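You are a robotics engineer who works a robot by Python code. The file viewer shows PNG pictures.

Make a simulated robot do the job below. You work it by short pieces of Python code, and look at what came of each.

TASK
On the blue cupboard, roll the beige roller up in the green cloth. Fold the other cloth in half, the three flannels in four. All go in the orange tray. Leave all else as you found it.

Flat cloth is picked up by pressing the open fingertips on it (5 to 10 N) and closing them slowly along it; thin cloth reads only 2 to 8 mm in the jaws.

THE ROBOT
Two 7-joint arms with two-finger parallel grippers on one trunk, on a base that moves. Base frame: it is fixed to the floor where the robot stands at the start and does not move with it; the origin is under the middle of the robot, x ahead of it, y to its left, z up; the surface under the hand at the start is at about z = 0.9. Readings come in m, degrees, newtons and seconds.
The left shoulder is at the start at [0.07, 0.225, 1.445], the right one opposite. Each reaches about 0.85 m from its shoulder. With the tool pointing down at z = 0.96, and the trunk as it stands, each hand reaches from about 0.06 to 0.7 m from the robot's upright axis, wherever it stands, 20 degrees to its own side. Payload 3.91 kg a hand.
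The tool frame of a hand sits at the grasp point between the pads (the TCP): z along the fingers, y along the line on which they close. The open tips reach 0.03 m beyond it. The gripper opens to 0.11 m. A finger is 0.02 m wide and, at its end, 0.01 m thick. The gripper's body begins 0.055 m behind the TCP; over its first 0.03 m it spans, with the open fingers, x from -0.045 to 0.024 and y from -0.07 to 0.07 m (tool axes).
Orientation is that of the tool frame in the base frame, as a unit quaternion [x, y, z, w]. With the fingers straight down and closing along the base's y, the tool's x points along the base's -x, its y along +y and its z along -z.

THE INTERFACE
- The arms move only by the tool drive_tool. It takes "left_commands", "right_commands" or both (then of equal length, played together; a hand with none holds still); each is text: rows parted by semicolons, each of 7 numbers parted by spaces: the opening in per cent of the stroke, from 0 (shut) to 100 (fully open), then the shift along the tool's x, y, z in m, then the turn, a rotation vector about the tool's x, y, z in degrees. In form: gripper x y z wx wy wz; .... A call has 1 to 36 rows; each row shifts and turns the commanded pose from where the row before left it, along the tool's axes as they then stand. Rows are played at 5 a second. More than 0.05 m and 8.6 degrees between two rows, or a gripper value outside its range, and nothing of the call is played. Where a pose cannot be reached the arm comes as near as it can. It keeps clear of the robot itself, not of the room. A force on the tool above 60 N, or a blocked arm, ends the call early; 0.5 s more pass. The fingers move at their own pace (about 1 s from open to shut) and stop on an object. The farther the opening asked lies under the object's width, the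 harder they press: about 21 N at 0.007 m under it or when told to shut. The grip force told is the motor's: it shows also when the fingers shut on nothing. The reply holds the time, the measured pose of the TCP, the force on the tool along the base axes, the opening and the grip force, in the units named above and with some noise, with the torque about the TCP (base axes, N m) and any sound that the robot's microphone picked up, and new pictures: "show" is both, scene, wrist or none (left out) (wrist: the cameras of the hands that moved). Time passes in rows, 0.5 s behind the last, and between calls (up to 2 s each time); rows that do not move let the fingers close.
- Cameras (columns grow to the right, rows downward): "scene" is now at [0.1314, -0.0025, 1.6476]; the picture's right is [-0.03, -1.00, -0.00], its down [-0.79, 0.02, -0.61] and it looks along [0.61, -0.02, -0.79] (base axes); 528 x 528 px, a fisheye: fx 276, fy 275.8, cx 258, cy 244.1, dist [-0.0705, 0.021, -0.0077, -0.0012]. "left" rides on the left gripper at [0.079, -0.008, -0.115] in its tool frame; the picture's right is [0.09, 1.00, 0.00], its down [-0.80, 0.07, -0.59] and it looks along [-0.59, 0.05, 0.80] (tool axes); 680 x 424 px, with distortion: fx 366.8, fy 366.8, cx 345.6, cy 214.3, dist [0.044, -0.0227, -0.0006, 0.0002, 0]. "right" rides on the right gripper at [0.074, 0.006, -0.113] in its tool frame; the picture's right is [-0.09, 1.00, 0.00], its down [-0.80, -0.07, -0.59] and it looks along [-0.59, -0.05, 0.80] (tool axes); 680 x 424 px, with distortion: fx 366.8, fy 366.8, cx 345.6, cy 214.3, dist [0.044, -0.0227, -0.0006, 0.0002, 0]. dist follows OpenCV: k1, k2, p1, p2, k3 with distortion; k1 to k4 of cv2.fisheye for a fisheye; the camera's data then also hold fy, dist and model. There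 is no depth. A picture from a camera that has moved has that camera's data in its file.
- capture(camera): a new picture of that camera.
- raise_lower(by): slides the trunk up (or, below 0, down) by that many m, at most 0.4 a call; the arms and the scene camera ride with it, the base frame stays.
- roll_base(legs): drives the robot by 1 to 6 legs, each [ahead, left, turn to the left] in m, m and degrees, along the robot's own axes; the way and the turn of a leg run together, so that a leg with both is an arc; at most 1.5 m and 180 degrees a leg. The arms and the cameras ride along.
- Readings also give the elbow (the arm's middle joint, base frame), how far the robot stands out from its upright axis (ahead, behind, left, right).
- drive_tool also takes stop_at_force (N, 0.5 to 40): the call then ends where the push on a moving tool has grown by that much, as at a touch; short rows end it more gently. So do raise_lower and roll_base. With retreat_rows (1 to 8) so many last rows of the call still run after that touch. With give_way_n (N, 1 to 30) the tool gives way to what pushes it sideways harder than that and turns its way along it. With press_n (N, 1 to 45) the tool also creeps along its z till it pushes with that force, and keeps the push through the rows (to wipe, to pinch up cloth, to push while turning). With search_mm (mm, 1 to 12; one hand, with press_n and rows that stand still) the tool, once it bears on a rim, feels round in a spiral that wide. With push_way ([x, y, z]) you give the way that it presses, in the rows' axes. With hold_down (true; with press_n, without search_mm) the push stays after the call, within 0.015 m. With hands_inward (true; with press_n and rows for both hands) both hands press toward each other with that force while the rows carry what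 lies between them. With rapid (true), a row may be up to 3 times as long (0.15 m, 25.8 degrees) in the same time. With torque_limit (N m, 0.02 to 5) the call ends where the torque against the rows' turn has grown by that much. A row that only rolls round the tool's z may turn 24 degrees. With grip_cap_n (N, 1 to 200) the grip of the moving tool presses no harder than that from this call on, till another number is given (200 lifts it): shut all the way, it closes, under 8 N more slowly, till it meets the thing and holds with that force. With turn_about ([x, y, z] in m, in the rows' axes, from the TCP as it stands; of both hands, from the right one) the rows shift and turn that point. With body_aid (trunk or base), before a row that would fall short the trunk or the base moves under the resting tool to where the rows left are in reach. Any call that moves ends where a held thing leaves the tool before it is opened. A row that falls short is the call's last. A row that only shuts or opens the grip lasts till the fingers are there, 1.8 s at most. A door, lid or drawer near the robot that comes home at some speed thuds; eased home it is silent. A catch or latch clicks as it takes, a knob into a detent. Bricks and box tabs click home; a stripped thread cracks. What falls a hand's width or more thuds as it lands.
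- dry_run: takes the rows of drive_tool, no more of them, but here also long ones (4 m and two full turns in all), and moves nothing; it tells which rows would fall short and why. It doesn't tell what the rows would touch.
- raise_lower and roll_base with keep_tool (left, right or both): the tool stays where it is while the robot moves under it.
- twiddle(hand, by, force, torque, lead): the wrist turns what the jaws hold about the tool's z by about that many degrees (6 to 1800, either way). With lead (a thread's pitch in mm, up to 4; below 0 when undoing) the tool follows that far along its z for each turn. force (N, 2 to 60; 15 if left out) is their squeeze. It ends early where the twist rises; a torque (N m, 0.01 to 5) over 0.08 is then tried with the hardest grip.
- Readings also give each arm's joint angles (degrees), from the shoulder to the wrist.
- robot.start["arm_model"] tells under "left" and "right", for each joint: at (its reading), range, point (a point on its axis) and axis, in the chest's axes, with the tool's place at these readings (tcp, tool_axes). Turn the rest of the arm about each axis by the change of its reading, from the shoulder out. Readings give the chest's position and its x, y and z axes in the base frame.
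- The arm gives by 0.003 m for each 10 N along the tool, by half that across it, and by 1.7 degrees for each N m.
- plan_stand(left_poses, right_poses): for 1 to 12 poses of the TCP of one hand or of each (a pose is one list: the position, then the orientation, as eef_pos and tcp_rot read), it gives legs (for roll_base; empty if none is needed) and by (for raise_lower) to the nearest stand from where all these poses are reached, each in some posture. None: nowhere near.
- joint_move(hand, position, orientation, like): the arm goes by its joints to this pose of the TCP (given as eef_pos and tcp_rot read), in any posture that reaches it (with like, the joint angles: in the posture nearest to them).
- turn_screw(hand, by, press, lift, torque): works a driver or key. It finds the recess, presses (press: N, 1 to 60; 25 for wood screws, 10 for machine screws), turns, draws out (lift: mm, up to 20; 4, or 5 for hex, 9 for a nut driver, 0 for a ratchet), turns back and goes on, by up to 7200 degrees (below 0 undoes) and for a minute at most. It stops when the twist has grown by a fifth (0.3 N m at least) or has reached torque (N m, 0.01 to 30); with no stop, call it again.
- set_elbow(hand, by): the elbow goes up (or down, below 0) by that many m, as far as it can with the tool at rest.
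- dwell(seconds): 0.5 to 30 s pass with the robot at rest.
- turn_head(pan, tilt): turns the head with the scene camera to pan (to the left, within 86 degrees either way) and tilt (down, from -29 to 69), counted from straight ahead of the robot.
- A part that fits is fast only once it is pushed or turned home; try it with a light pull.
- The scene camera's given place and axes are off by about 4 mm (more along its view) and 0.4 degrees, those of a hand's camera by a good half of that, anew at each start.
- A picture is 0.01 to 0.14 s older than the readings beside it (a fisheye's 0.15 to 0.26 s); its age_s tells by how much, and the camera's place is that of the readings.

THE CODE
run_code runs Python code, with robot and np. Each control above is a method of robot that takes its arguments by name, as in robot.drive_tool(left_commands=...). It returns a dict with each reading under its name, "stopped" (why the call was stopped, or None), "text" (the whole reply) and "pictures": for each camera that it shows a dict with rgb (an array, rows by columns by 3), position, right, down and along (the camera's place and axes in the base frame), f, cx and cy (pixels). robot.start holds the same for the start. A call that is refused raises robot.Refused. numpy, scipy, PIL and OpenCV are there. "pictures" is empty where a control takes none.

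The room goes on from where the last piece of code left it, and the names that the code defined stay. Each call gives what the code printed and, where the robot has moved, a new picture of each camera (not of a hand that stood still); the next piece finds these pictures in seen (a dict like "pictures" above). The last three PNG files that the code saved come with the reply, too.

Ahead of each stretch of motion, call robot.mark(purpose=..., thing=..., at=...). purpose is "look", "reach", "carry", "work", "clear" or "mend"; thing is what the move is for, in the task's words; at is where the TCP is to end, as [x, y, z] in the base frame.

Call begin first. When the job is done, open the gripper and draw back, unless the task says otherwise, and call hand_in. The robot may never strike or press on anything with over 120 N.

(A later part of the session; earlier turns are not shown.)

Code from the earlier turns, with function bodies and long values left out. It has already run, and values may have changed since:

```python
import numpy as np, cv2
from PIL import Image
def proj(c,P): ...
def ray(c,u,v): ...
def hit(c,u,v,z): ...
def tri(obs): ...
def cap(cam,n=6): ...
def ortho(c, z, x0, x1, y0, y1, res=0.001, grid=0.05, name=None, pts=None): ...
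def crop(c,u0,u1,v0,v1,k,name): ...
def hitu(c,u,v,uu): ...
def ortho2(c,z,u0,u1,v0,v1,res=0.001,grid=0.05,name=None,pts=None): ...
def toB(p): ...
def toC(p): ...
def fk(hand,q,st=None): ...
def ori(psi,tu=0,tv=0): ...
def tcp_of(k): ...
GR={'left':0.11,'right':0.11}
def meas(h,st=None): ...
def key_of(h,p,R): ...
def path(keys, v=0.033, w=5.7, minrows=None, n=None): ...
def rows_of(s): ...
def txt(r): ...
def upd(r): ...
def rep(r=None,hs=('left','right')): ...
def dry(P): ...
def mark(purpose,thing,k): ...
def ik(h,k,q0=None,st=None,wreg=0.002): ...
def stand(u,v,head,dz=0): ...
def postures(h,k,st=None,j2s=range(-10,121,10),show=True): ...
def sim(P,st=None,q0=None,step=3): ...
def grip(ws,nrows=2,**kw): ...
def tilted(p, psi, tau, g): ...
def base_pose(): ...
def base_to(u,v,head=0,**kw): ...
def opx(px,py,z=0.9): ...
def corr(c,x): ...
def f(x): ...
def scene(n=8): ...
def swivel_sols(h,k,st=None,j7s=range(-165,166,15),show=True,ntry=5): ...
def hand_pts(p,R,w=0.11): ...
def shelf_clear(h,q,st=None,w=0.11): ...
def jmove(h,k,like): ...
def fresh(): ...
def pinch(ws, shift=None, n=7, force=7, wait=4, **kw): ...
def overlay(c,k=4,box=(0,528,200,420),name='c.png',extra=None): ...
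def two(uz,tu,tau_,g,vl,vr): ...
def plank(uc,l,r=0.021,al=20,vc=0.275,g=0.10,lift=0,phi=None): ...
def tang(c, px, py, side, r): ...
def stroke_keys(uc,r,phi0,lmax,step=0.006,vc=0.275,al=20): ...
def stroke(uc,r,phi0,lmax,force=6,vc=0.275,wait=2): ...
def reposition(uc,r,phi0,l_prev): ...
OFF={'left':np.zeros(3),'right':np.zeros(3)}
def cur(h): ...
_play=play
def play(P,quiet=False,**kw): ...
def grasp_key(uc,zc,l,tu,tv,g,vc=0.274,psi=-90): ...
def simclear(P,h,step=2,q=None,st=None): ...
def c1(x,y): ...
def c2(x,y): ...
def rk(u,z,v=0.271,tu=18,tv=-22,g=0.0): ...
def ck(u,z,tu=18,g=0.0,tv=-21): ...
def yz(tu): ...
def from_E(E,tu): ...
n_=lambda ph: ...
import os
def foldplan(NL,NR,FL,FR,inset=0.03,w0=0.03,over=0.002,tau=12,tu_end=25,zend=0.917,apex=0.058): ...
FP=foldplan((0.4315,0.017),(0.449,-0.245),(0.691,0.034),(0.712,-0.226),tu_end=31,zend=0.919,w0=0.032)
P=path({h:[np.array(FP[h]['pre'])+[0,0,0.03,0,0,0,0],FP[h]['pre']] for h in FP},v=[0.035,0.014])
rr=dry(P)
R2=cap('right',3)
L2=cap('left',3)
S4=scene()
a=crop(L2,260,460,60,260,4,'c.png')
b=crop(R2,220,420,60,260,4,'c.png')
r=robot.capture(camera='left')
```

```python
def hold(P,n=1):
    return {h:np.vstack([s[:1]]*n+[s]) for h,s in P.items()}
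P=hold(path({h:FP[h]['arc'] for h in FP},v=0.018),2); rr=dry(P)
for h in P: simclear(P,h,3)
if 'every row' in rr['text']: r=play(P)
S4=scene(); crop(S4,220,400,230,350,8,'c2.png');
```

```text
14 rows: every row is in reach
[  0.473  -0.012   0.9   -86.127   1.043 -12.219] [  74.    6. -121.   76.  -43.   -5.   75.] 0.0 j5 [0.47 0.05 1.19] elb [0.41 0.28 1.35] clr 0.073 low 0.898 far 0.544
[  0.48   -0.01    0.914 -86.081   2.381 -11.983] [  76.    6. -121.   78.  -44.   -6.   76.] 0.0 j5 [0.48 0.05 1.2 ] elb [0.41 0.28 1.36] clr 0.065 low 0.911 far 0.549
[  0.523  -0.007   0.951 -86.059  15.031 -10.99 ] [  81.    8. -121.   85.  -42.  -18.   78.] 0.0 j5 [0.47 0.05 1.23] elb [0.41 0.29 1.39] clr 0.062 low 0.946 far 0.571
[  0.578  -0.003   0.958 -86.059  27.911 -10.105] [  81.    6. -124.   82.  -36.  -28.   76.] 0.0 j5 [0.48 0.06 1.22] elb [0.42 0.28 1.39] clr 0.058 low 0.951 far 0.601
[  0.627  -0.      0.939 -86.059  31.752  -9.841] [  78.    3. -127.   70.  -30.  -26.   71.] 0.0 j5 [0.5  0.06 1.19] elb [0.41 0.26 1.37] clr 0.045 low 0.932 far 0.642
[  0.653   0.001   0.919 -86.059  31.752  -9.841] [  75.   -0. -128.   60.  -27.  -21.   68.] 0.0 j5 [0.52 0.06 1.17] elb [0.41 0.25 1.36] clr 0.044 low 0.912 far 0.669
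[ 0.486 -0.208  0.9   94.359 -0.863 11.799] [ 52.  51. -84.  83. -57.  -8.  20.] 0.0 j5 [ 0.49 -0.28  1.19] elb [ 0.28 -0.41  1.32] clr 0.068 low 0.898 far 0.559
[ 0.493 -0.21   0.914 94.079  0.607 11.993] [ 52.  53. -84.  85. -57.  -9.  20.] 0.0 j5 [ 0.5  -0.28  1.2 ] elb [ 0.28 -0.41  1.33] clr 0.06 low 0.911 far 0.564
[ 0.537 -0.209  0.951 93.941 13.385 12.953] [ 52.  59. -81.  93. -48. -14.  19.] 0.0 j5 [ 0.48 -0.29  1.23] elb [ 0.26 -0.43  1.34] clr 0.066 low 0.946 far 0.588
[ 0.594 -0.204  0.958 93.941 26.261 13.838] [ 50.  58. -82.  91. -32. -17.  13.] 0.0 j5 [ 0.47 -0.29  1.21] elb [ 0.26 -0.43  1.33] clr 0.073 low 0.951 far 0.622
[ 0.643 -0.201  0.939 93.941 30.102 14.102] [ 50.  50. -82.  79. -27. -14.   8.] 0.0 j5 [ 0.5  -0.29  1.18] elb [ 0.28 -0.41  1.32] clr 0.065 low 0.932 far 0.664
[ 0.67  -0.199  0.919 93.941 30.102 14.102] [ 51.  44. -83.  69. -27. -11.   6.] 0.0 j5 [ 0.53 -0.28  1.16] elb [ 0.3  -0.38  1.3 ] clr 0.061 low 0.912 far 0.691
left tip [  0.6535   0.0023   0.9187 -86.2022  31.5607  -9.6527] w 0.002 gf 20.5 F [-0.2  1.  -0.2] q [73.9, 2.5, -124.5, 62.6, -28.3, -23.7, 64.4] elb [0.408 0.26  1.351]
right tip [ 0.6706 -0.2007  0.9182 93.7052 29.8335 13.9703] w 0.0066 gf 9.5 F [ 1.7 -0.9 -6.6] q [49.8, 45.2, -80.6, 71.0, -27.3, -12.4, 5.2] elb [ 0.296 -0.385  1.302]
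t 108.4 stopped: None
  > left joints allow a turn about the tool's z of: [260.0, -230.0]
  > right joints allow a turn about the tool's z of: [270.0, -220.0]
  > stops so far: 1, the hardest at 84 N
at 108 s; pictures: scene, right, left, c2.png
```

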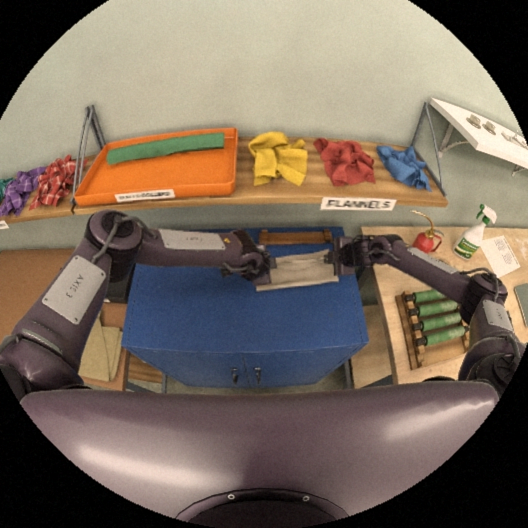

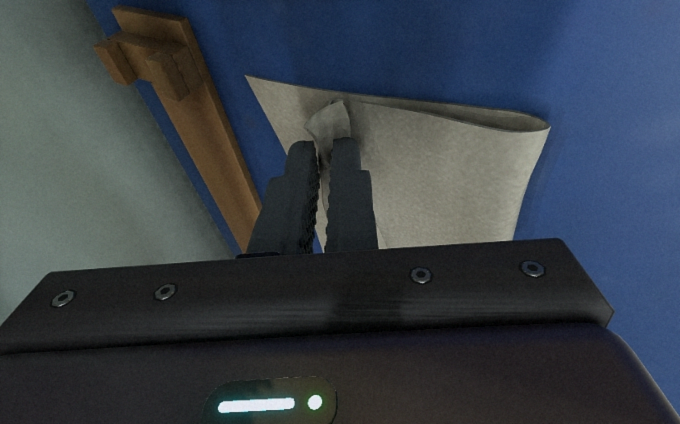

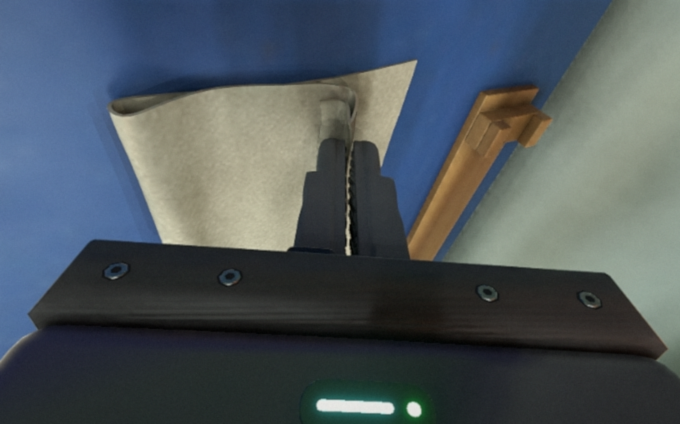

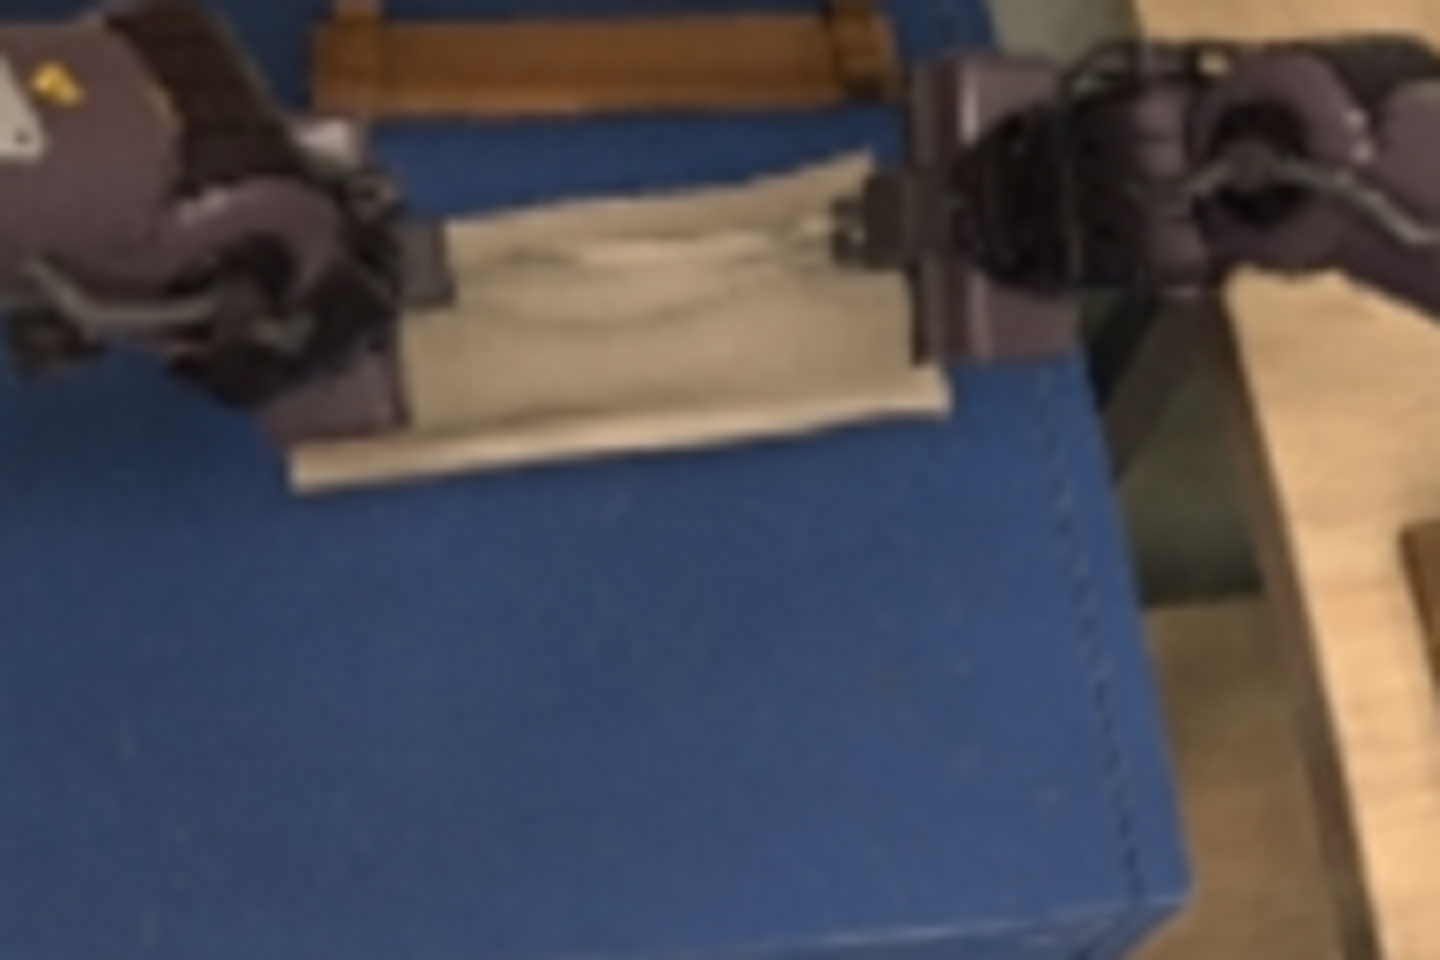

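```python
P={}
for h in FP:
    k=cur(h); e1=FP[h]['e1']; s=[k]
    for f in (0.15,0.5,0.85,1.0,1.0):
        kk=k.copy(); kk[:2]+=e1*0.016*f; kk[2]+=0.002*f; kk[6]=0.026; s.append(kk)
    P[h]=np.array(s)
r=play(P)
S4=scene(); crop(S4,220,400,230,350,8,'c2.png');
```

```text
left tip [  0.6705   0.0041   0.9205 -86.0341  31.4962  -9.5217] w 0.0262 gf 0.0 F [-1.  -0.4 -0.4] q [73.6, 1.5, -124.0, 58.5, -28.3, -21.0, 62.9] elb [0.407 0.255 1.349]
right tip [ 0.6876 -0.2003  0.92   93.7978 30.232  13.8991] w 0.0257 gf 0.1 F [ 0.2 -0.3 -6.9] q [50.9, 42.8, -80.3, 67.0, -27.9, -11.1, 4.4] elb [ 0.305 -0.376  1.3  ]
t 109.9 stopped: None
  > left joints allow a turn about the tool's z of: [250.0, -230.0]
  > right joints allow a turn about the tool's z of: [270.0, -220.0]
  > stops so far: 1, the hardest at 84 N
at 110 s; pictures: scene, right, left, c2.png
```

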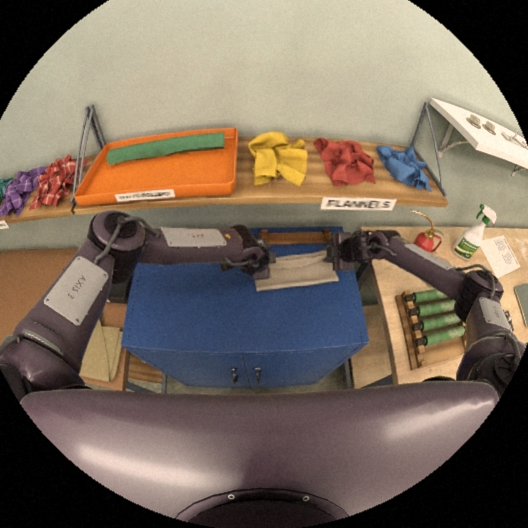

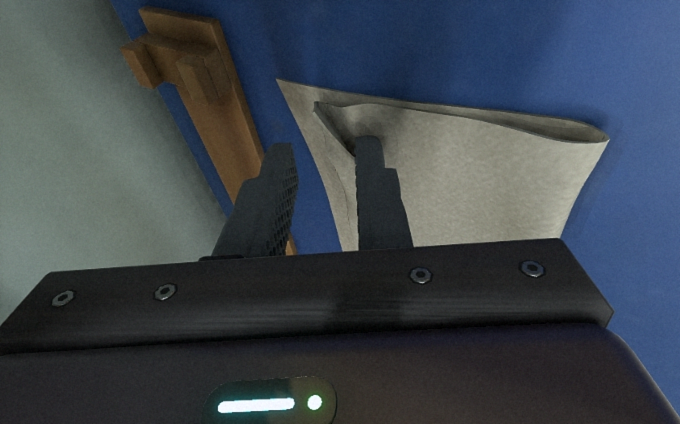

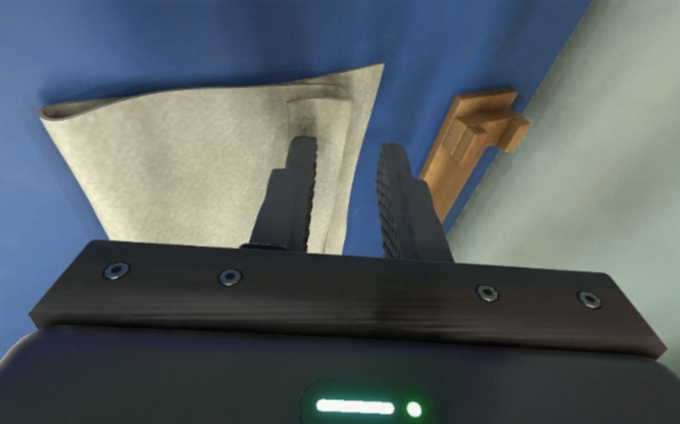

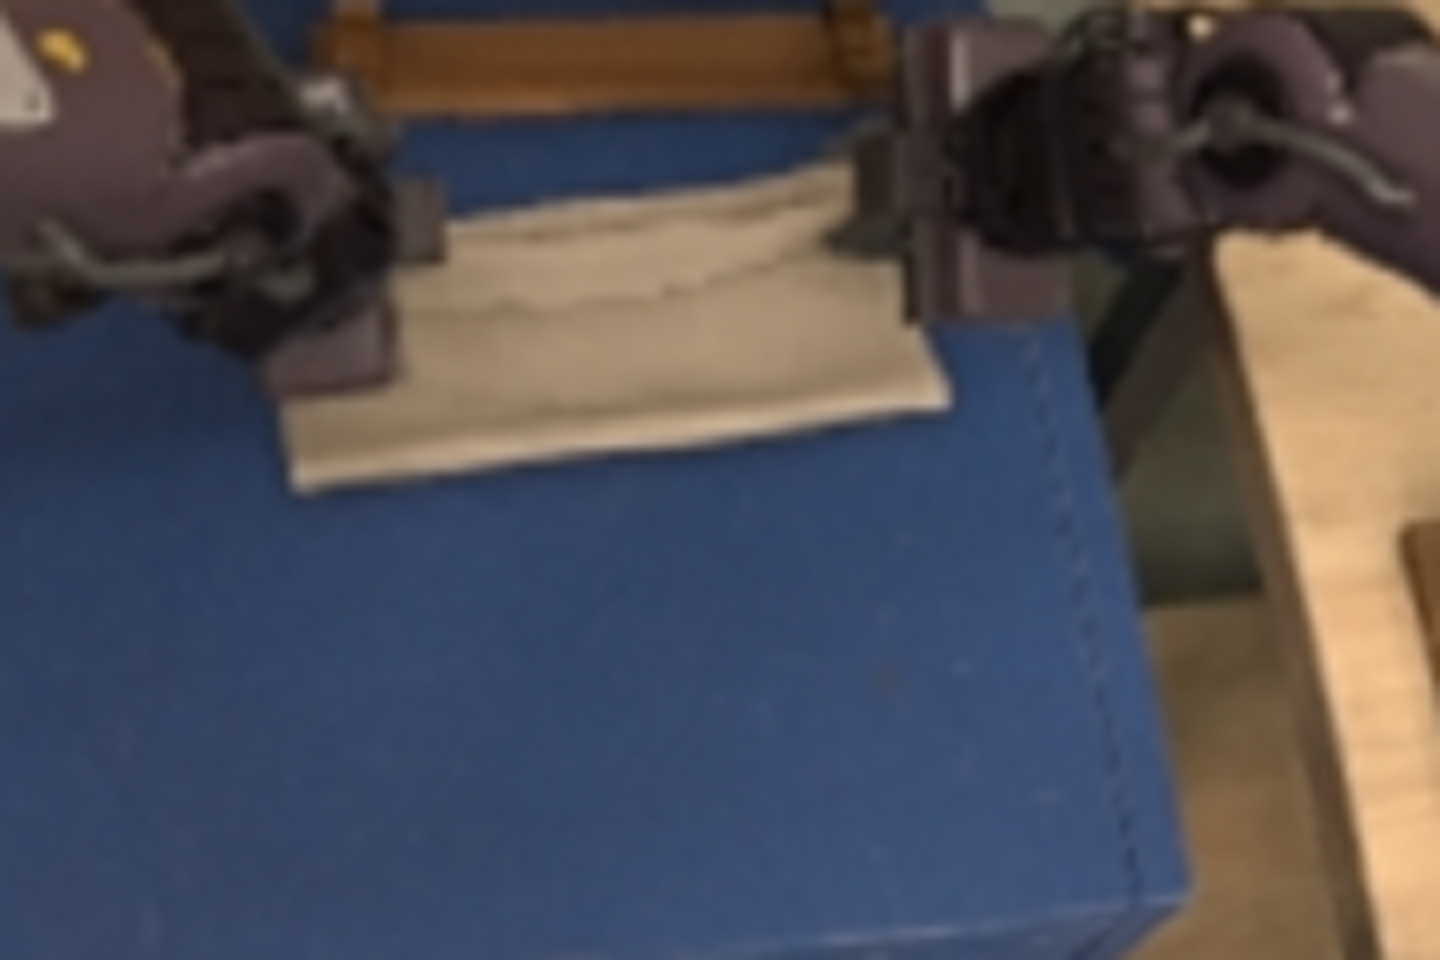

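```python
R2=cap('right',3); L2=cap('left',3)
ims=[ortho2(c,0.903,0.52,0.76,-0.28,0.08,0.0005,0.02) for c in (L2,R2)]; s_=ortho2(S4,0.903,0.52,0.76,-0.28,0.08,0.0005,0.02)
Image.fromarray(np.vstack([np.hstack(ims),np.hstack([s_,s_*0])])).save('o1.png')
a=crop(L2,240,420,40,200,5,'c.png'); b=crop(R2,250,430,50,210,5,'c.png'); Image.fromarray(np.hstack([a,b])).save('c.png')
```

```text
at 110 s; pictures: o1.png, c.png
```

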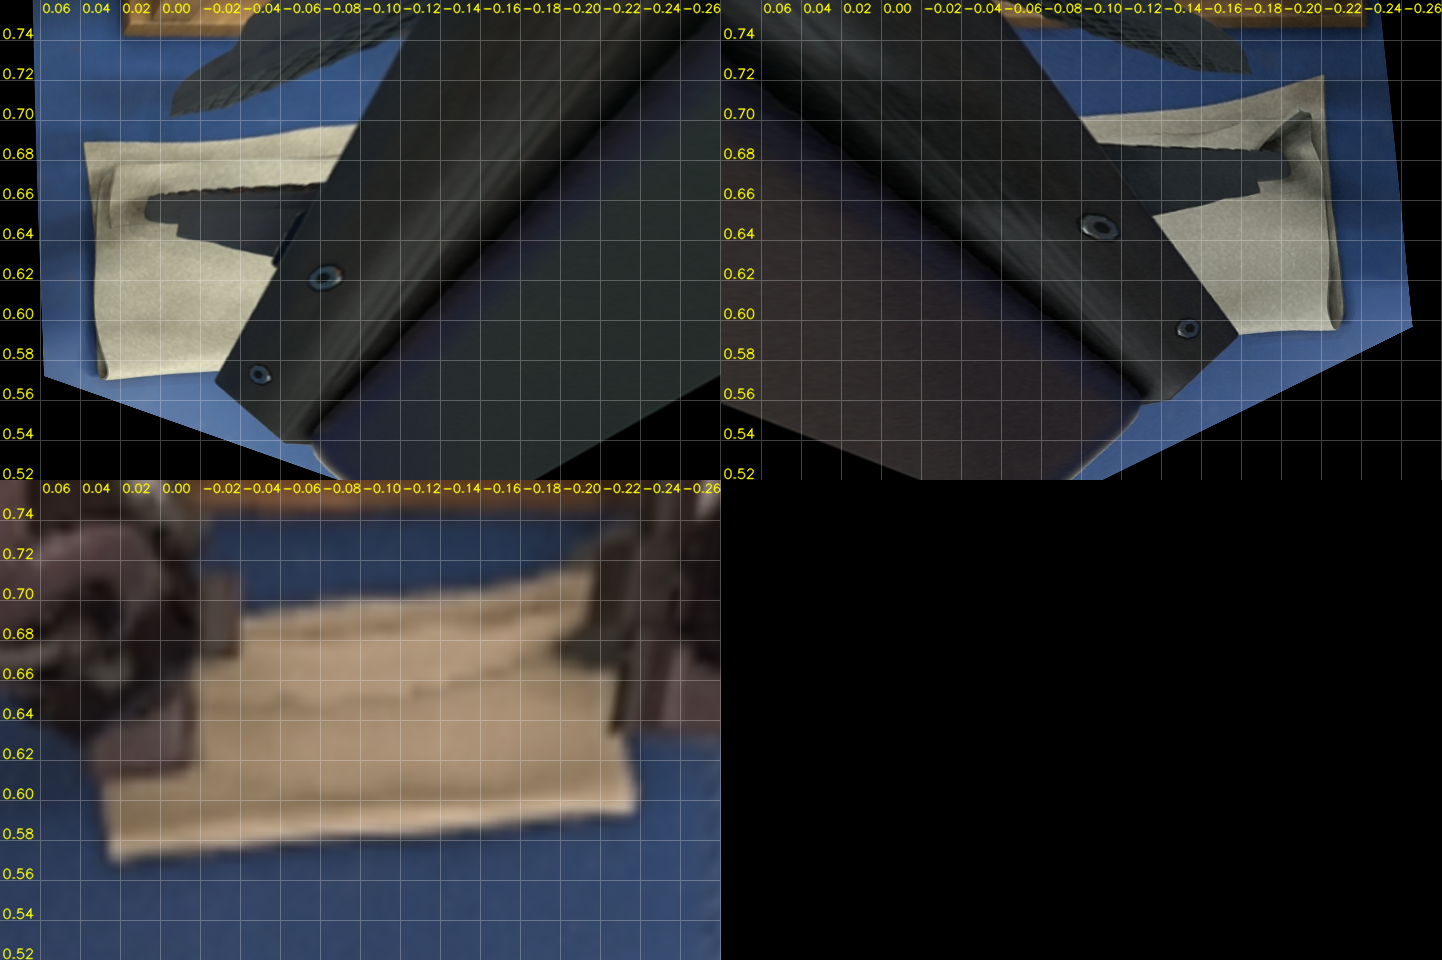

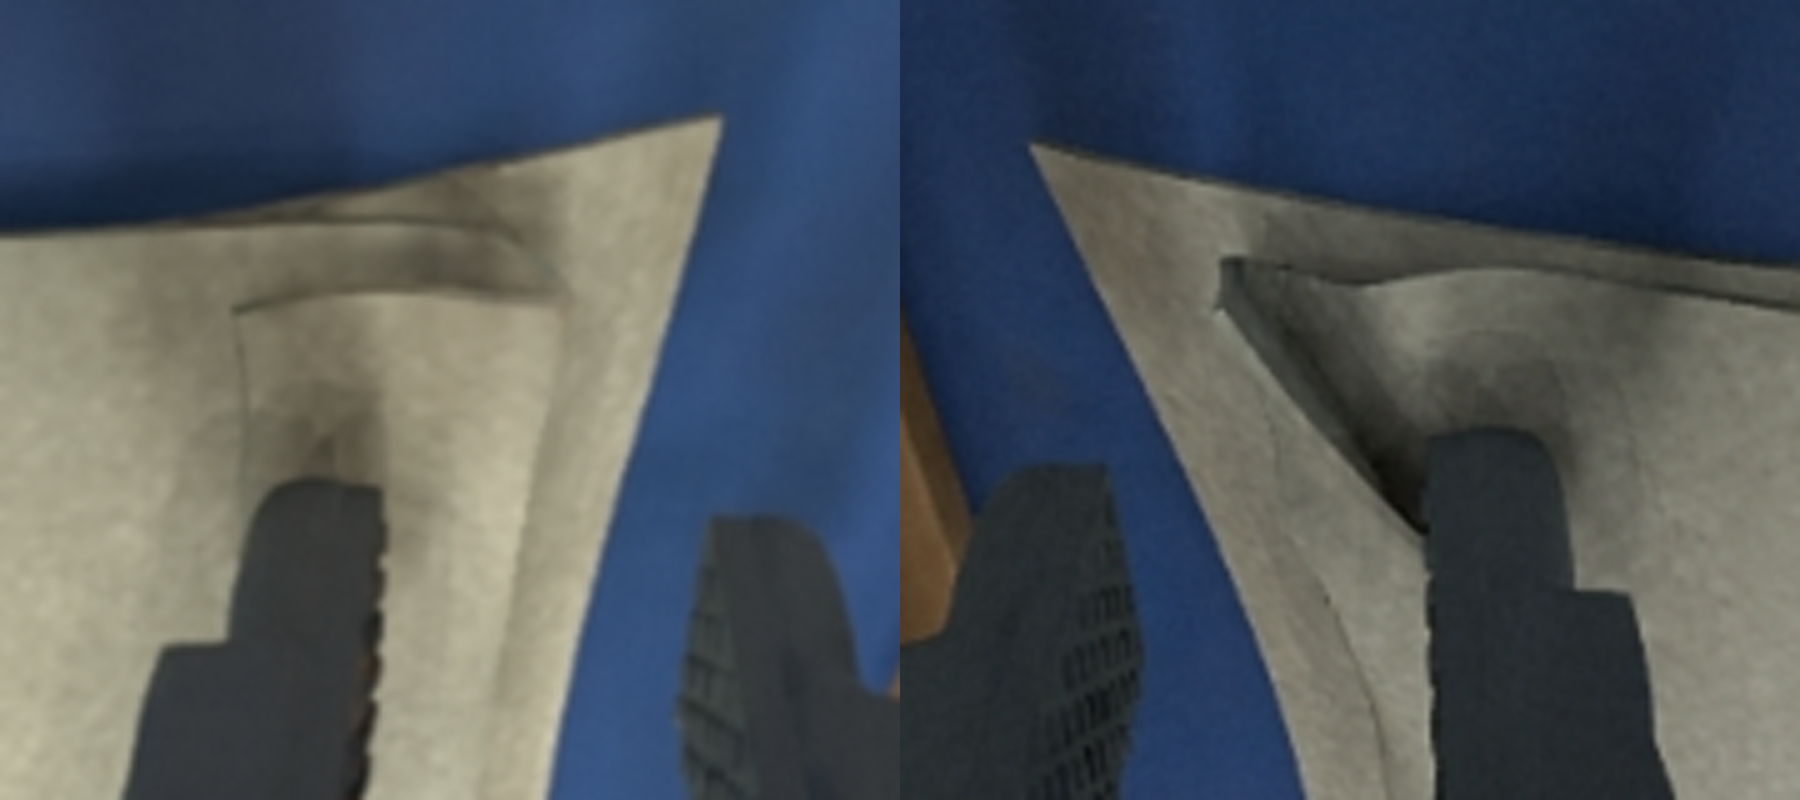

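```python
def hk(h,u,v,z,ang,tu,tau,g):
    sg=-1 if h=='left' else 1; a=np.radians(ang); e1=np.array([np.cos(a),np.sin(a)]); e2=np.array([-e1[1],e1[0]]); t=tu*e1+sg*tau*e2
    return [u,v,z,sg*90+ang,t[0],t[1],g]
for tu_,tau_ in((6,12),(6,25),(8,32)):
    kl,kr=cur('left'),cur('right')
    P=path({'left':[kl+[0.004,0,0.022,0,2,0,0],hk('left',0.62,-0.01,0.942,5,22,(12+tau_)/2+3,0.032),hk('left',0.586,-0.015,0.908,5,tu_,tau_,0.034)],
            'right':[kr+[0.004,0,0.022,0,2,0,0],hk('right',0.635,-0.19,0.942,5,22,(12+tau_)/2+3,0.032),hk('right',0.602,-0.185,0.908,5,tu_,tau_,0.034)]},v=0.02)
    print(tu_,tau_); dry(P)
    for h in P: simclear(P,h,3)
```

```text
6 12
7 rows: every row is in reach
[  0.67    0.004   0.921 -86.034  31.496  -9.522] [  73.    1. -124.   57.  -28.  -20.   63.] 0.0 j5 [0.54 0.06 1.17] elb [0.41 0.25 1.35] clr 0.035 low 0.907 far 0.69
[  0.64   -0.005   0.942 -85.275  27.746 -12.093] [  76.    5. -121.   67.  -32.  -20.   66.] 0.0 j5 [0.53 0.07 1.2 ] elb [0.41 0.27 1.36] clr 0.021 low 0.929 far 0.664
[  0.593  -0.014   0.918 -85.     10.849 -11.902] [  74.    1. -118.   59.  -42.   -4.   66.] 0.0 j5 [0.54 0.05 1.2 ] elb [0.41 0.25 1.35] clr 0.011 low 0.911 far 0.649
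[  0.586  -0.015   0.908 -85.      7.023 -11.431] [  73.   -1. -118.   54.  -44.    1.   65.] 0.0 j5 [0.55 0.04 1.19] elb [0.41 0.24 1.35] clr 0.012 low 0.903 far 0.648
[ 0.688 -0.2    0.92  93.798 30.232 13.899] [ 51.  42. -80.  65. -28. -10.   4.] 0.0 j5 [ 0.54 -0.28  1.16] elb [ 0.31 -0.37  1.3 ] clr 0.049 low 0.906 far 0.709
[ 0.656 -0.194  0.942 94.68  25.596 16.072] [ 52.  47. -79.  74. -35. -10.   8.] 0.0 j5 [ 0.53 -0.29  1.19] elb [ 0.3  -0.39  1.31] clr 0.034 low 0.929 far 0.686
[ 0.609 -0.186  0.918 95.     8.547 13.771] [ 57.  40. -81.  66. -54.  -7.  12.] 0.0 j5 [ 0.57 -0.26  1.2 ] elb [ 0.33 -0.37  1.31] clr 0.007 low 0.911 far 0.667
[ 0.602 -0.185  0.908 95.     4.931 12.477] [ 57.  37. -83.  61. -57.  -6.  12.] 0.0 j5 [ 0.58 -0.26  1.19] elb [ 0.34 -0.35  1.31] clr 0.006 low 0.903 far 0.666
6 25
7 rows: every row is in reach
[  0.67    0.004   0.921 -86.034  31.496  -9.522] [  73.    1. -124.   57.  -28.  -20.   63.] 0.0 j5 [0.54 0.06 1.17] elb [0.41 0.25 1.35] clr 0.035 low 0.907 far 0.69
[  0.641  -0.005   0.942 -85.286  28.2   -15.809] [  76.    8. -122.   69.  -26.  -19.   64.] 0.0 j5 [0.53 0.08 1.19] elb [0.41 0.29 1.36] clr 0.027 low 0.928 far 0.664
[  0.593  -0.014   0.918 -85.     11.959 -23.403] [  74.   10. -120.   66.  -28.   -1.   64.] 0.0 j5 [0.53 0.1  1.18] elb [0.41 0.3  1.35] clr 0.031 low 0.91 far 0.646
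[  0.586  -0.015   0.908 -85.      8.156 -24.382] [  72.    9. -120.   62.  -29.    4.   64.] 0.0 j5 [0.54 0.1  1.17] elb [0.41 0.29 1.34] clr 0.036 low 0.901 far 0.646
[ 0.688 -0.2    0.92  93.798 30.232 13.899] [ 51.  42. -80.  65. -28. -10.   4.] 0.0 j5 [ 0.54 -0.28  1.16] elb [ 0.31 -0.37  1.3 ] clr 0.049 low 0.906 far 0.709
[ 0.657 -0.194  0.942 94.668 25.417 20.243] [ 52.  48. -79.  72. -34.  -5.   7.] 0.0 j5 [ 0.53 -0.3   1.19] elb [ 0.3  -0.4   1.31] clr 0.037 low 0.928 far 0.687
[ 0.609 -0.186  0.918 95.     7.638 25.053] [ 56.  41. -81.  60. -51.   8.   8.] 0.0 j5 [ 0.57 -0.3   1.19] elb [ 0.32 -0.37  1.31] clr 0.017 low 0.91 far 0.67
[ 0.602 -0.185  0.908 95.     3.798 25.428] [ 57.  38. -83.  54. -54.  12.   6.] 0.0 j5 [ 0.58 -0.3   1.18] elb [ 0.33 -0.36  1.31] clr 0.02 low 0.901 far 0.668
8 32
7 rows: every row is in reach
[  0.67    0.004   0.921 -86.034  31.496  -9.522] [  73.    1. -124.   57.  -28.  -20.   63.] 0.0 j5 [0.54 0.06 1.17] elb [0.41 0.25 1.35] clr 0.035 low 0.907 far 0.69
[  0.645  -0.004   0.942 -85.357  29.034 -16.745] [  76.    8. -123.   69.  -24.  -19.   64.] 0.0 j5 [0.53 0.09 1.19] elb [0.41 0.29 1.36] clr 0.029 low 0.928 far 0.667
[  0.594  -0.014   0.92  -85.     14.499 -29.164] [  73.   14. -121.   69.  -19.   -1.   62.] 0.0 j5 [0.52 0.13 1.17] elb [0.4  0.32 1.35] clr 0.049 low 0.909 far 0.643
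[  0.586  -0.015   0.908 -85.     10.759 -31.181] [  71.   13. -121.   66.  -19.    5.   62.] 0.0 j5 [0.53 0.13 1.16] elb [0.4  0.31 1.34] clr 0.058 low 0.899 far 0.641
[ 0.688 -0.2    0.92  93.798 30.232 13.899] [ 51.  42. -80.  65. -28. -10.   4.] 0.0 j5 [ 0.54 -0.28  1.16] elb [ 0.31 -0.37  1.3 ] clr 0.049 low 0.906 far 0.709
[ 0.661 -0.195  0.942 94.585 26.124 21.107] [ 51.  47. -78.  71. -33.  -3.   6.] 0.0 j5 [ 0.54 -0.3   1.19] elb [ 0.3  -0.39  1.31] clr 0.038 low 0.928 far 0.69
[ 0.61  -0.186  0.92  95.     9.149 31.227] [ 54.  43. -81.  58. -48.  16.   6.] 0.0 j5 [ 0.56 -0.32  1.18] elb [ 0.31 -0.38  1.31] clr 0.029 low 0.909 far 0.669
[ 0.602 -0.185  0.908 95.     5.181 32.575] [ 55.  39. -83.  51. -51.  21.   4.] 0.0 j5 [ 0.57 -0.32  1.17] elb [ 0.33 -0.36  1.31] clr 0.035 low 0.899 far 0.667
at 110 s; pictures: scene
```

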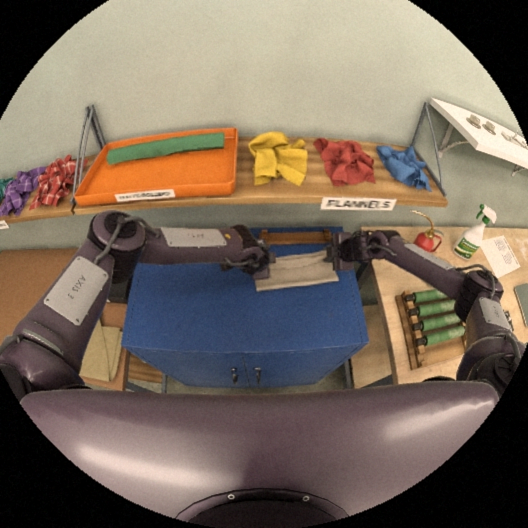

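```python
for h,k in(('left',hk('left',0.584,-0.015,0.908,5,2,28,0.034)),('right',hk('right',0.600,-0.185,0.908,5,2,28,0.034))):
    for q in swivel_sols(h,k,j7s=range(-45,76,12),show=False,ntry=3):
        pts=fk(h,q)[2]; print(h,q.round(0),'elb',pts[3].round(2),'j5',pts[4].round(2),round(shelf_clear(h,q,w=0.03),3))
```

```text
left [ 20. -15.  -1.  57. -36. -67. -45.] elb [0.24 0.19 1.18] j5 [0.51 0.14 1.1 ] 0.098
left [ 23. -11.  -6.  55. -45. -62. -33.] elb [0.26 0.21 1.18] j5 [0.53 0.15 1.11] 0.091
left [ 26.  -6. -14.  53. -51. -55. -21.] elb [0.27 0.23 1.19] j5 [0.54 0.16 1.11] 0.08
left [ 30.  -1. -25.  51. -56. -46.  -9.] elb [0.29 0.25 1.19] j5 [0.55 0.16 1.12] 0.066
left [ 36.   4. -39.  50. -57. -35.   3.] elb [0.31 0.27 1.21] j5 [0.56 0.15 1.14] 0.052
left [ 42.   8. -56.  51. -56. -23.  15.] elb [0.33 0.29 1.23] j5 [0.57 0.14 1.15] 0.041
left [ 50.  11. -73.  53. -52. -12.  27.] elb [0.36 0.3  1.26] j5 [0.57 0.13 1.16] 0.036
left [ 58.  12. -89.  55. -45.  -2.  39.] elb [0.38 0.3  1.29] j5 [0.56 0.12 1.17] 0.037
left [  65.   11. -105.   57.  -37.    6.   51.] elb [0.39 0.3  1.31] j5 [0.56 0.12 1.17] 0.036
left [  72.    9. -120.   59.  -27.   11.   63.] elb [0.41 0.29 1.34] j5 [0.55 0.11 1.17] 0.036
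left [  77.    5. -133.   61.  -17.   15.   75.] elb [0.41 0.27 1.37] j5 [0.54 0.11 1.17] 0.036
right [ 37.  13.  15.  33. -74. -62. -45.] elb [ 0.31 -0.26  1.22] j5 [ 0.56 -0.35  1.11] 0.075
right [ 41.  20. -11.  30. -77. -38. -33.] elb [ 0.32 -0.29  1.24] j5 [ 0.58 -0.35  1.14] 0.049
right [ 47.  26. -40.  32. -75. -13. -21.] elb [ 0.33 -0.31  1.27] j5 [ 0.6  -0.34  1.16] 0.029
right [ 52.  30. -65.  38. -68.   6.  -9.] elb [ 0.34 -0.32  1.29] j5 [ 0.6  -0.32  1.17] 0.019
right [ 59.  33. -85.  44. -59.  19.   3.] elb [ 0.35 -0.33  1.31] j5 [ 0.6  -0.3   1.18] 0.014
right [  66.   34. -103.   49.  -48.   28.   15.] elb [ 0.36 -0.34  1.33] j5 [ 0.59 -0.29  1.18] 0.015
right [  72.   34. -119.   54.  -35.   34.   27.] elb [ 0.37 -0.34  1.35] j5 [ 0.58 -0.29  1.17] 0.019
right [  77.   32. -133.   57.  -22.   37.   39.] elb [ 0.38 -0.34  1.37] j5 [ 0.57 -0.29  1.17] 0.024
right [  81.   29. -146.   58.   -8.   39.   51.] elb [ 0.38 -0.32  1.39] j5 [ 0.56 -0.29  1.17] 0.029
at 110 s; pictures: none, as the robot has not moved
```

```python
kl,kr=cur('left'),cur('right')
P=path({'left':[kl+[0.006,0,0.016,0,2,-2,0],hk('left',0.625,-0.01,0.94,5,24,23,0.032),hk('left',0.582,-0.015,0.922,5,5,29,0.034)],
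        'right':[kr+[0.006,0,0.016,0,2,2,0],hk('right',0.64,-0.19,0.94,5,24,24,0.032),hk('right',0.598,-0.185,0.922,5,5,30,0.034)]},v=0.018)
rr=dry(P)
for h in P: simclear(P,h,1)
mark('reach','folded beige cloth',hk('left',0.582,-0.015,0.905,5,2,29,0.034))
if 'every row' in rr['text']: r=play(P)
def views(z=0.903,box=(0.52,0.76,-0.28,0.08),res=0.0005,cams=('left','right')):
    global S4,L2,R2
    S4=scene(); ims=[ortho2(S4,z,*box,res,0.02)]
    if 'left' in cams: L2=cap('left',3); ims.append(ortho2(L2,z,*box,res,0.02))
    if 'right' in cams: R2=cap('right',3); ims.append(ortho2(R2,z,*box,res,0.02))
    if len(ims)==3: im=np.vstack([np.hstack(ims[1:]),np.hstack([ims[0],ims[0]*0])])
    else: im=np.hstack(ims)
    if im.shape[1]>1900: im=cv2.resize(im,None,fx=1900/im.shape[1],fy=1900/im.shape[1],interpolation=cv2.INTER_AREA)
    Image.fromarray(im).save('o1.png')
views()
```

```text
8 rows: every row is in reach
[  0.67    0.004   0.921 -86.034  31.496  -9.522] [  73.    1. -124.   57.  -28.  -20.   63.] 0.0 j5 [0.54 0.06 1.17] elb [0.41 0.25 1.35] clr 0.035 low 0.907 far 0.69
[  0.676   0.004   0.936 -86.034  33.496 -11.504] [  75.    3. -124.   61.  -26.  -22.   62.] 0.0 j5 [0.54 0.07 1.18] elb [0.41 0.26 1.36] clr 0.027 low 0.922 far 0.696
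[  0.667   0.001   0.939 -85.779  32.319 -14.35 ] [  75.    6. -124.   64.  -24.  -21.   63.] 0.0 j5 [0.53 0.08 1.18] elb [0.41 0.28 1.36] clr 0.03 low 0.924 far 0.687
[  0.646  -0.005   0.94  -85.291  29.493 -17.689] [  76.    8. -123.   69.  -22.  -19.   63.] 0.0 j5 [0.52 0.09 1.19] elb [0.41 0.29 1.36] clr 0.034 low 0.925 far 0.667
[  0.626  -0.01    0.94  -85.002  26.139 -20.65 ] [  76.   11. -122.   72.  -22.  -17.   64.] 0.0 j5 [0.52 0.1  1.19] elb [0.41 0.3  1.36] clr 0.038 low 0.926 far 0.653
[  0.612  -0.012   0.938 -85.     21.813 -23.098] [  76.   12. -122.   73.  -22.  -12.   64.] 0.0 j5 [0.52 0.11 1.19] elb [0.41 0.31 1.36] clr 0.036 low 0.925 far 0.647
[  0.599  -0.013   0.932 -85.     16.036 -25.449] [  75.   13. -121.   71.  -23.   -5.   64.] 0.0 j5 [0.53 0.12 1.19] elb [0.41 0.31 1.36] clr 0.033 low 0.921 far 0.645
[  0.588  -0.014   0.926 -85.     10.651 -27.352] [  74.   12. -120.   68.  -24.    2.   64.] 0.0 j5 [0.53 0.12 1.18] elb [0.41 0.31 1.35] clr 0.032 low 0.917 far 0.644
[  0.582  -0.015   0.922 -85.      7.508 -28.454] [  74.   12. -120.   66.  -25.    6.   64.] 0.0 j5 [0.54 0.12 1.18] elb [0.41 0.31 1.35] clr 0.032 low 0.915 far 0.643
[ 0.688 -0.2    0.92  93.798 30.232 13.899] [ 51.  42. -80.  65. -28. -10.   4.] 0.0 j5 [ 0.54 -0.28  1.16] elb [ 0.31 -0.37  1.3 ] clr 0.049 low 0.906 far 0.709
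[ 0.694 -0.2    0.936 93.798 32.232 15.881] [ 51.  44. -79.  68. -27.  -9.   4.] 0.0 j5 [ 0.54 -0.29  1.17] elb [ 0.3  -0.38  1.3 ] clr 0.044 low 0.921 far 0.714
[ 0.683 -0.198  0.938 94.095 30.53  19.106] [ 51.  45. -79.  68. -28.  -5.   5.] 0.0 j5 [ 0.54 -0.3   1.17] elb [ 0.3  -0.39  1.3 ] clr 0.044 low 0.923 far 0.705
[ 0.661 -0.194  0.94  94.662 26.556 22.978] [ 51.  47. -78.  70. -32.  -1.   6.] 0.0 j5 [ 0.53 -0.31  1.18] elb [ 0.29 -0.39  1.31] clr 0.043 low 0.925 far 0.69
[ 0.641 -0.19   0.94  94.998 22.101 25.876] [ 51.  48. -78.  71. -36.   3.   7.] 0.0 j5 [ 0.53 -0.31  1.19] elb [ 0.29 -0.4   1.31] clr 0.04 low 0.926 far 0.678
[ 0.627 -0.188  0.938 95.    17.147 27.469] [ 52.  47. -79.  69. -41.   7.   8.] 0.0 j5 [ 0.54 -0.31  1.19] elb [ 0.3  -0.4   1.31] clr 0.031 low 0.925 far 0.673
[ 0.614 -0.187  0.932 95.    11.069 28.786] [ 54.  45. -80.  64. -47.  11.   8.] 0.0 j5 [ 0.56 -0.31  1.19] elb [ 0.31 -0.39  1.31] clr 0.02 low 0.921 far 0.67
[ 0.604 -0.186  0.926 95.     5.57  29.761] [ 56.  41. -82.  57. -52.  16.   7.] 0.0 j5 [ 0.57 -0.31  1.19] elb [ 0.32 -0.37  1.31] clr 0.014 low 0.917 far 0.668
[ 0.598 -0.185  0.922 95.     2.366 30.322] [ 58.  39. -84.  53. -56.  19.   6.] 0.0 j5 [ 0.58 -0.31  1.18] elb [ 0.33 -0.36  1.31] clr 0.014 low 0.915 far 0.667
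left tip [  0.5815  -0.0149   0.9219 -84.9531   7.915  -28.6202] w 0.0332 gf 0.1 F [ 1.  -0.7  1.2] q [74.2, 12.8, -120.6, 68.6, -24.2, 4.8, 64.7] elb [0.405 0.313 1.354]
right tip [ 0.5979 -0.1837  0.9224 94.7321  2.039  30.2062] w 0.0337 gf 0.1 F [ 3.8 -3.2 -4.3] q [58.0, 40.1, -84.3, 55.4, -55.0, 18.2, 7.3] elb [ 0.328 -0.364  1.318]
t 112.5 stopped: None
  > left joints allow a turn about the tool's z of: [260.0, -200.0]
  > right joints allow a turn about the tool's z of: [190.0, -220.0]
  > stops so far: 1, the hardest at 84 N
at 113 s; pictures: scene, right, left, o1.png
```

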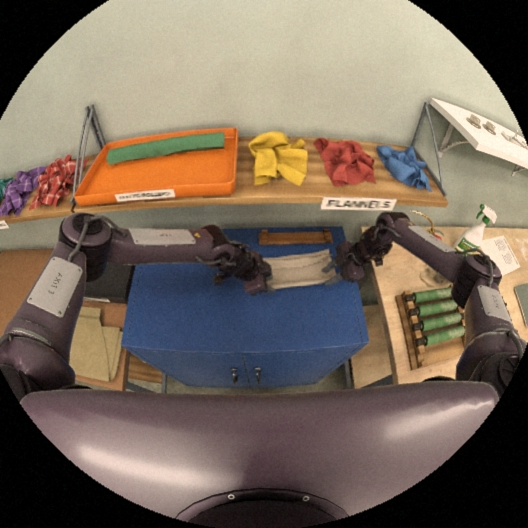

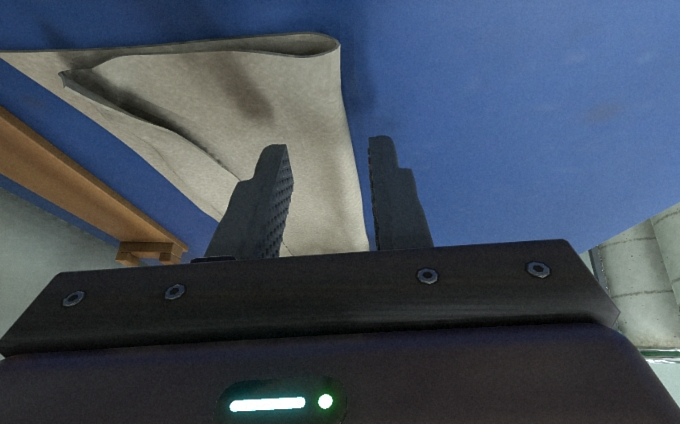

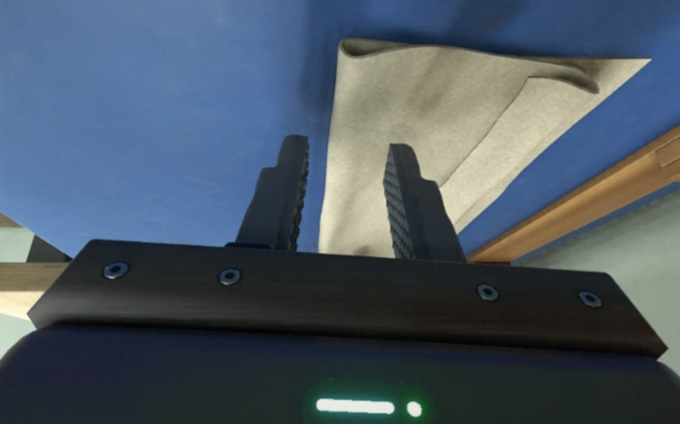

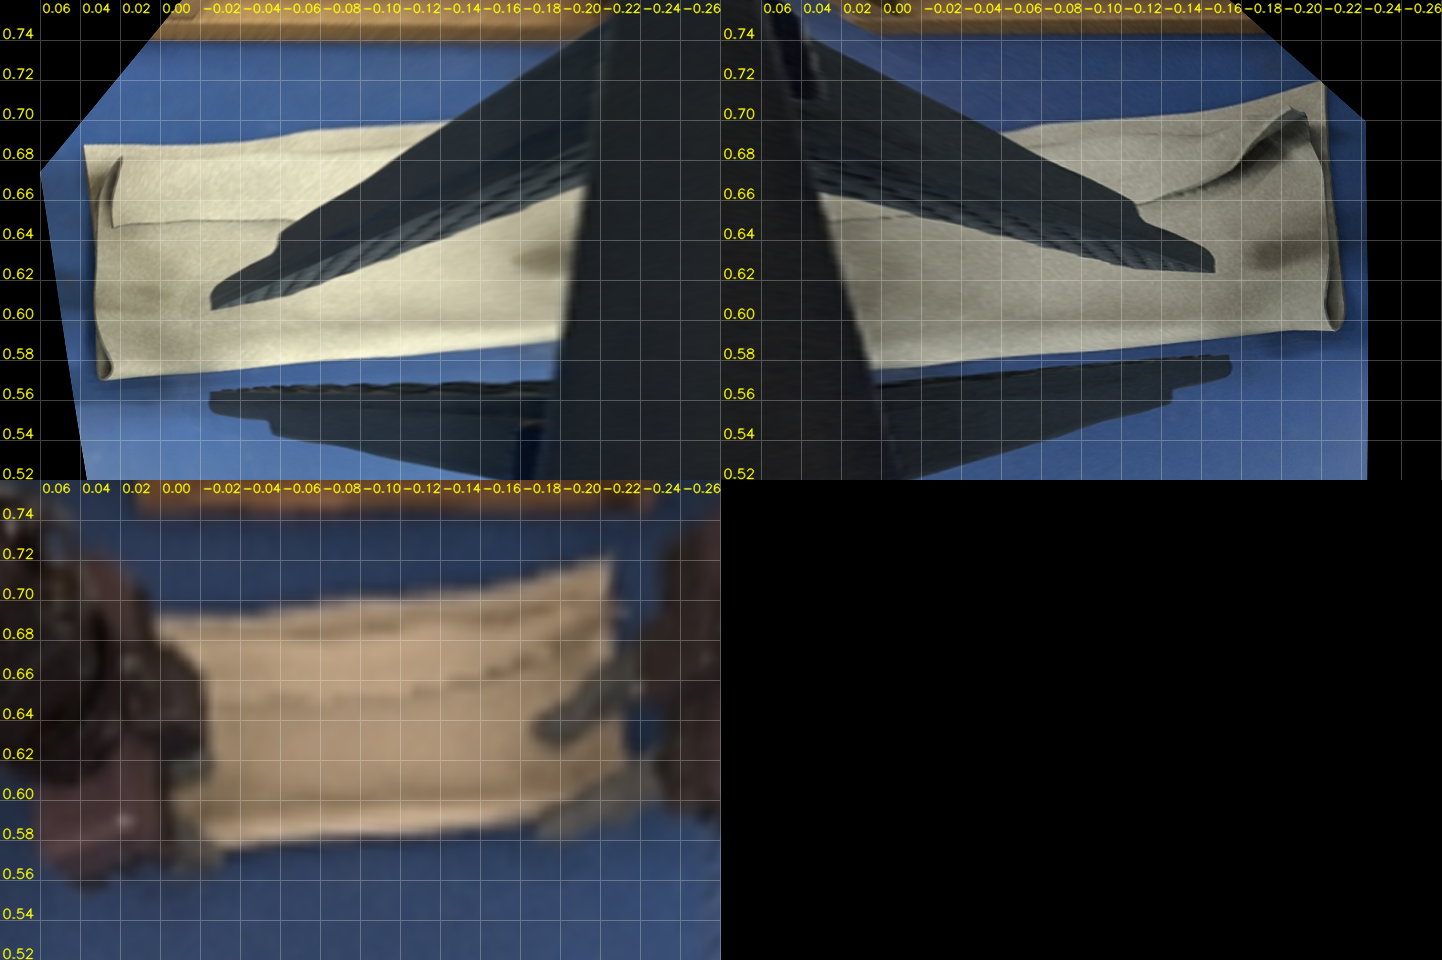

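```python
def play(P,quiet=False,**kw):
    for h in P: OFF[h]=np.zeros(3)
    r=_play(P,quiet,**kw)
    if kw.get('press_n'):
        for h in P:
            R=meas(h)[1]; w=np.array(kw.get('push_way',[0,0,1]),float); OFF[h]=R@w*(0.0035+0.001*abs(w[0]))*kw['press_n']/7
    return r
def downway(h): 
    w=meas(h)[1].T@np.array([0,0,-1.]); return [float(x) for x in w]
r=play(path({'left':[hk('left',0.584,-0.013,0.9105,5,2,29,0.034)],'right':[hk('right',0.602,-0.185,0.9105,5,2,29,0.034)]},v=0.008),quiet=True)
mark('reach','folded beige cloth',hk('left',0.584,-0.013,0.906,5,2,29,0.0))
r=pinch(('left','right'),None,n=6,wait=3,push_way=downway('left'))
```

```text
left tip [  0.5853  -0.0129   0.906  -85.1381   4.3452 -28.6204] w 0.0223 gf 0.0 F [-1.5 -0.1  2.8] q [72.0, 9.9, -120.7, 60.9, -25.6, 11.4, 63.3] elb [0.403 0.298 1.342]
right tip [ 0.6078 -0.1848  0.9058 95.4728  0.0306 29.7447] w 0.0224 gf 0.1 F [ 1.4 -1.6 -4.2] q [59.7, 32.9, -88.1, 43.1, -56.6, 22.9, 3.3] elb [ 0.349 -0.332  1.312]
t 115.5 stopped: stopped in row 5 (right hand): the held thing left the tool; the commanded pose is now the measured one
  > left joints allow a turn about the tool's z of: [260.0, -200.0]
  > right joints allow a turn about the tool's z of: [200.0, -220.0]
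  > stops so far: 1, the hardest at 84 N
  > stopped in row 5 (right hand): the held thing left the tool; the commanded pose is now the measured one
at 115 s; pictures: scene, right, left
```

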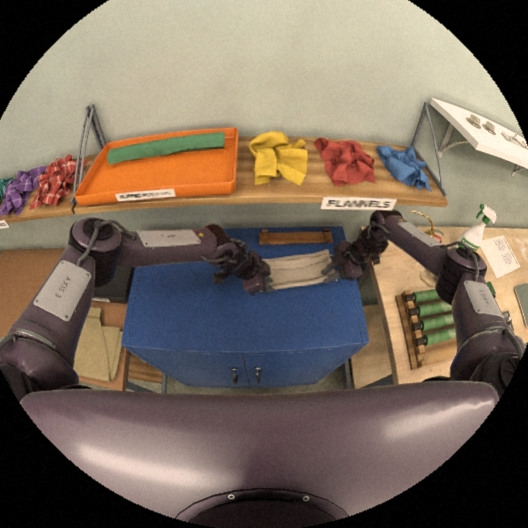

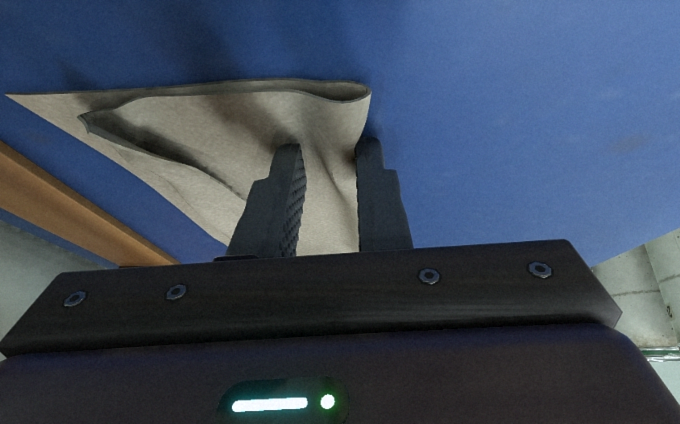

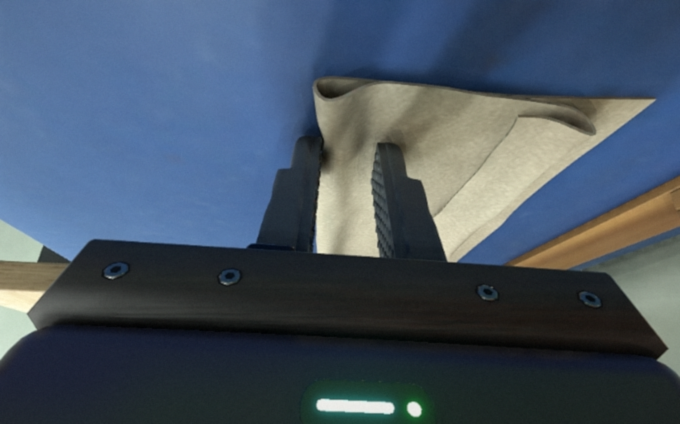

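```python
for h in OFF: OFF[h]=np.zeros(3); GR[h]=0.0224
r=pinch(('left','right'),None,n=4,wait=2,push_way=downway('left'))
```

```text
left tip [  0.5853  -0.0129   0.9061 -85.1196   4.752  -29.0596] w 0.0051 gf 3.2 F [ 1.6 -0.9  7. ] q [71.6, 9.9, -120.4, 60.4, -25.1, 11.6, 62.8] elb [0.402 0.298 1.341]
right tip [ 0.6096 -0.1846  0.9058 95.3991  0.6317 30.1473] w 0.007 gf 4.0 F [ 2.8 -2.3  7.4] q [59.7, 32.0, -88.3, 41.3, -56.4, 23.9, 2.6] elb [ 0.351 -0.329  1.311]
t 123.2 stopped: None
  > left joints allow a turn about the tool's z of: [260.0, -200.0]
  > right joints allow a turn about the tool's z of: [210.0, -220.0]
  > stops so far: 1, the hardest at 84 N
at 123 s; pictures: scene, right, left
```

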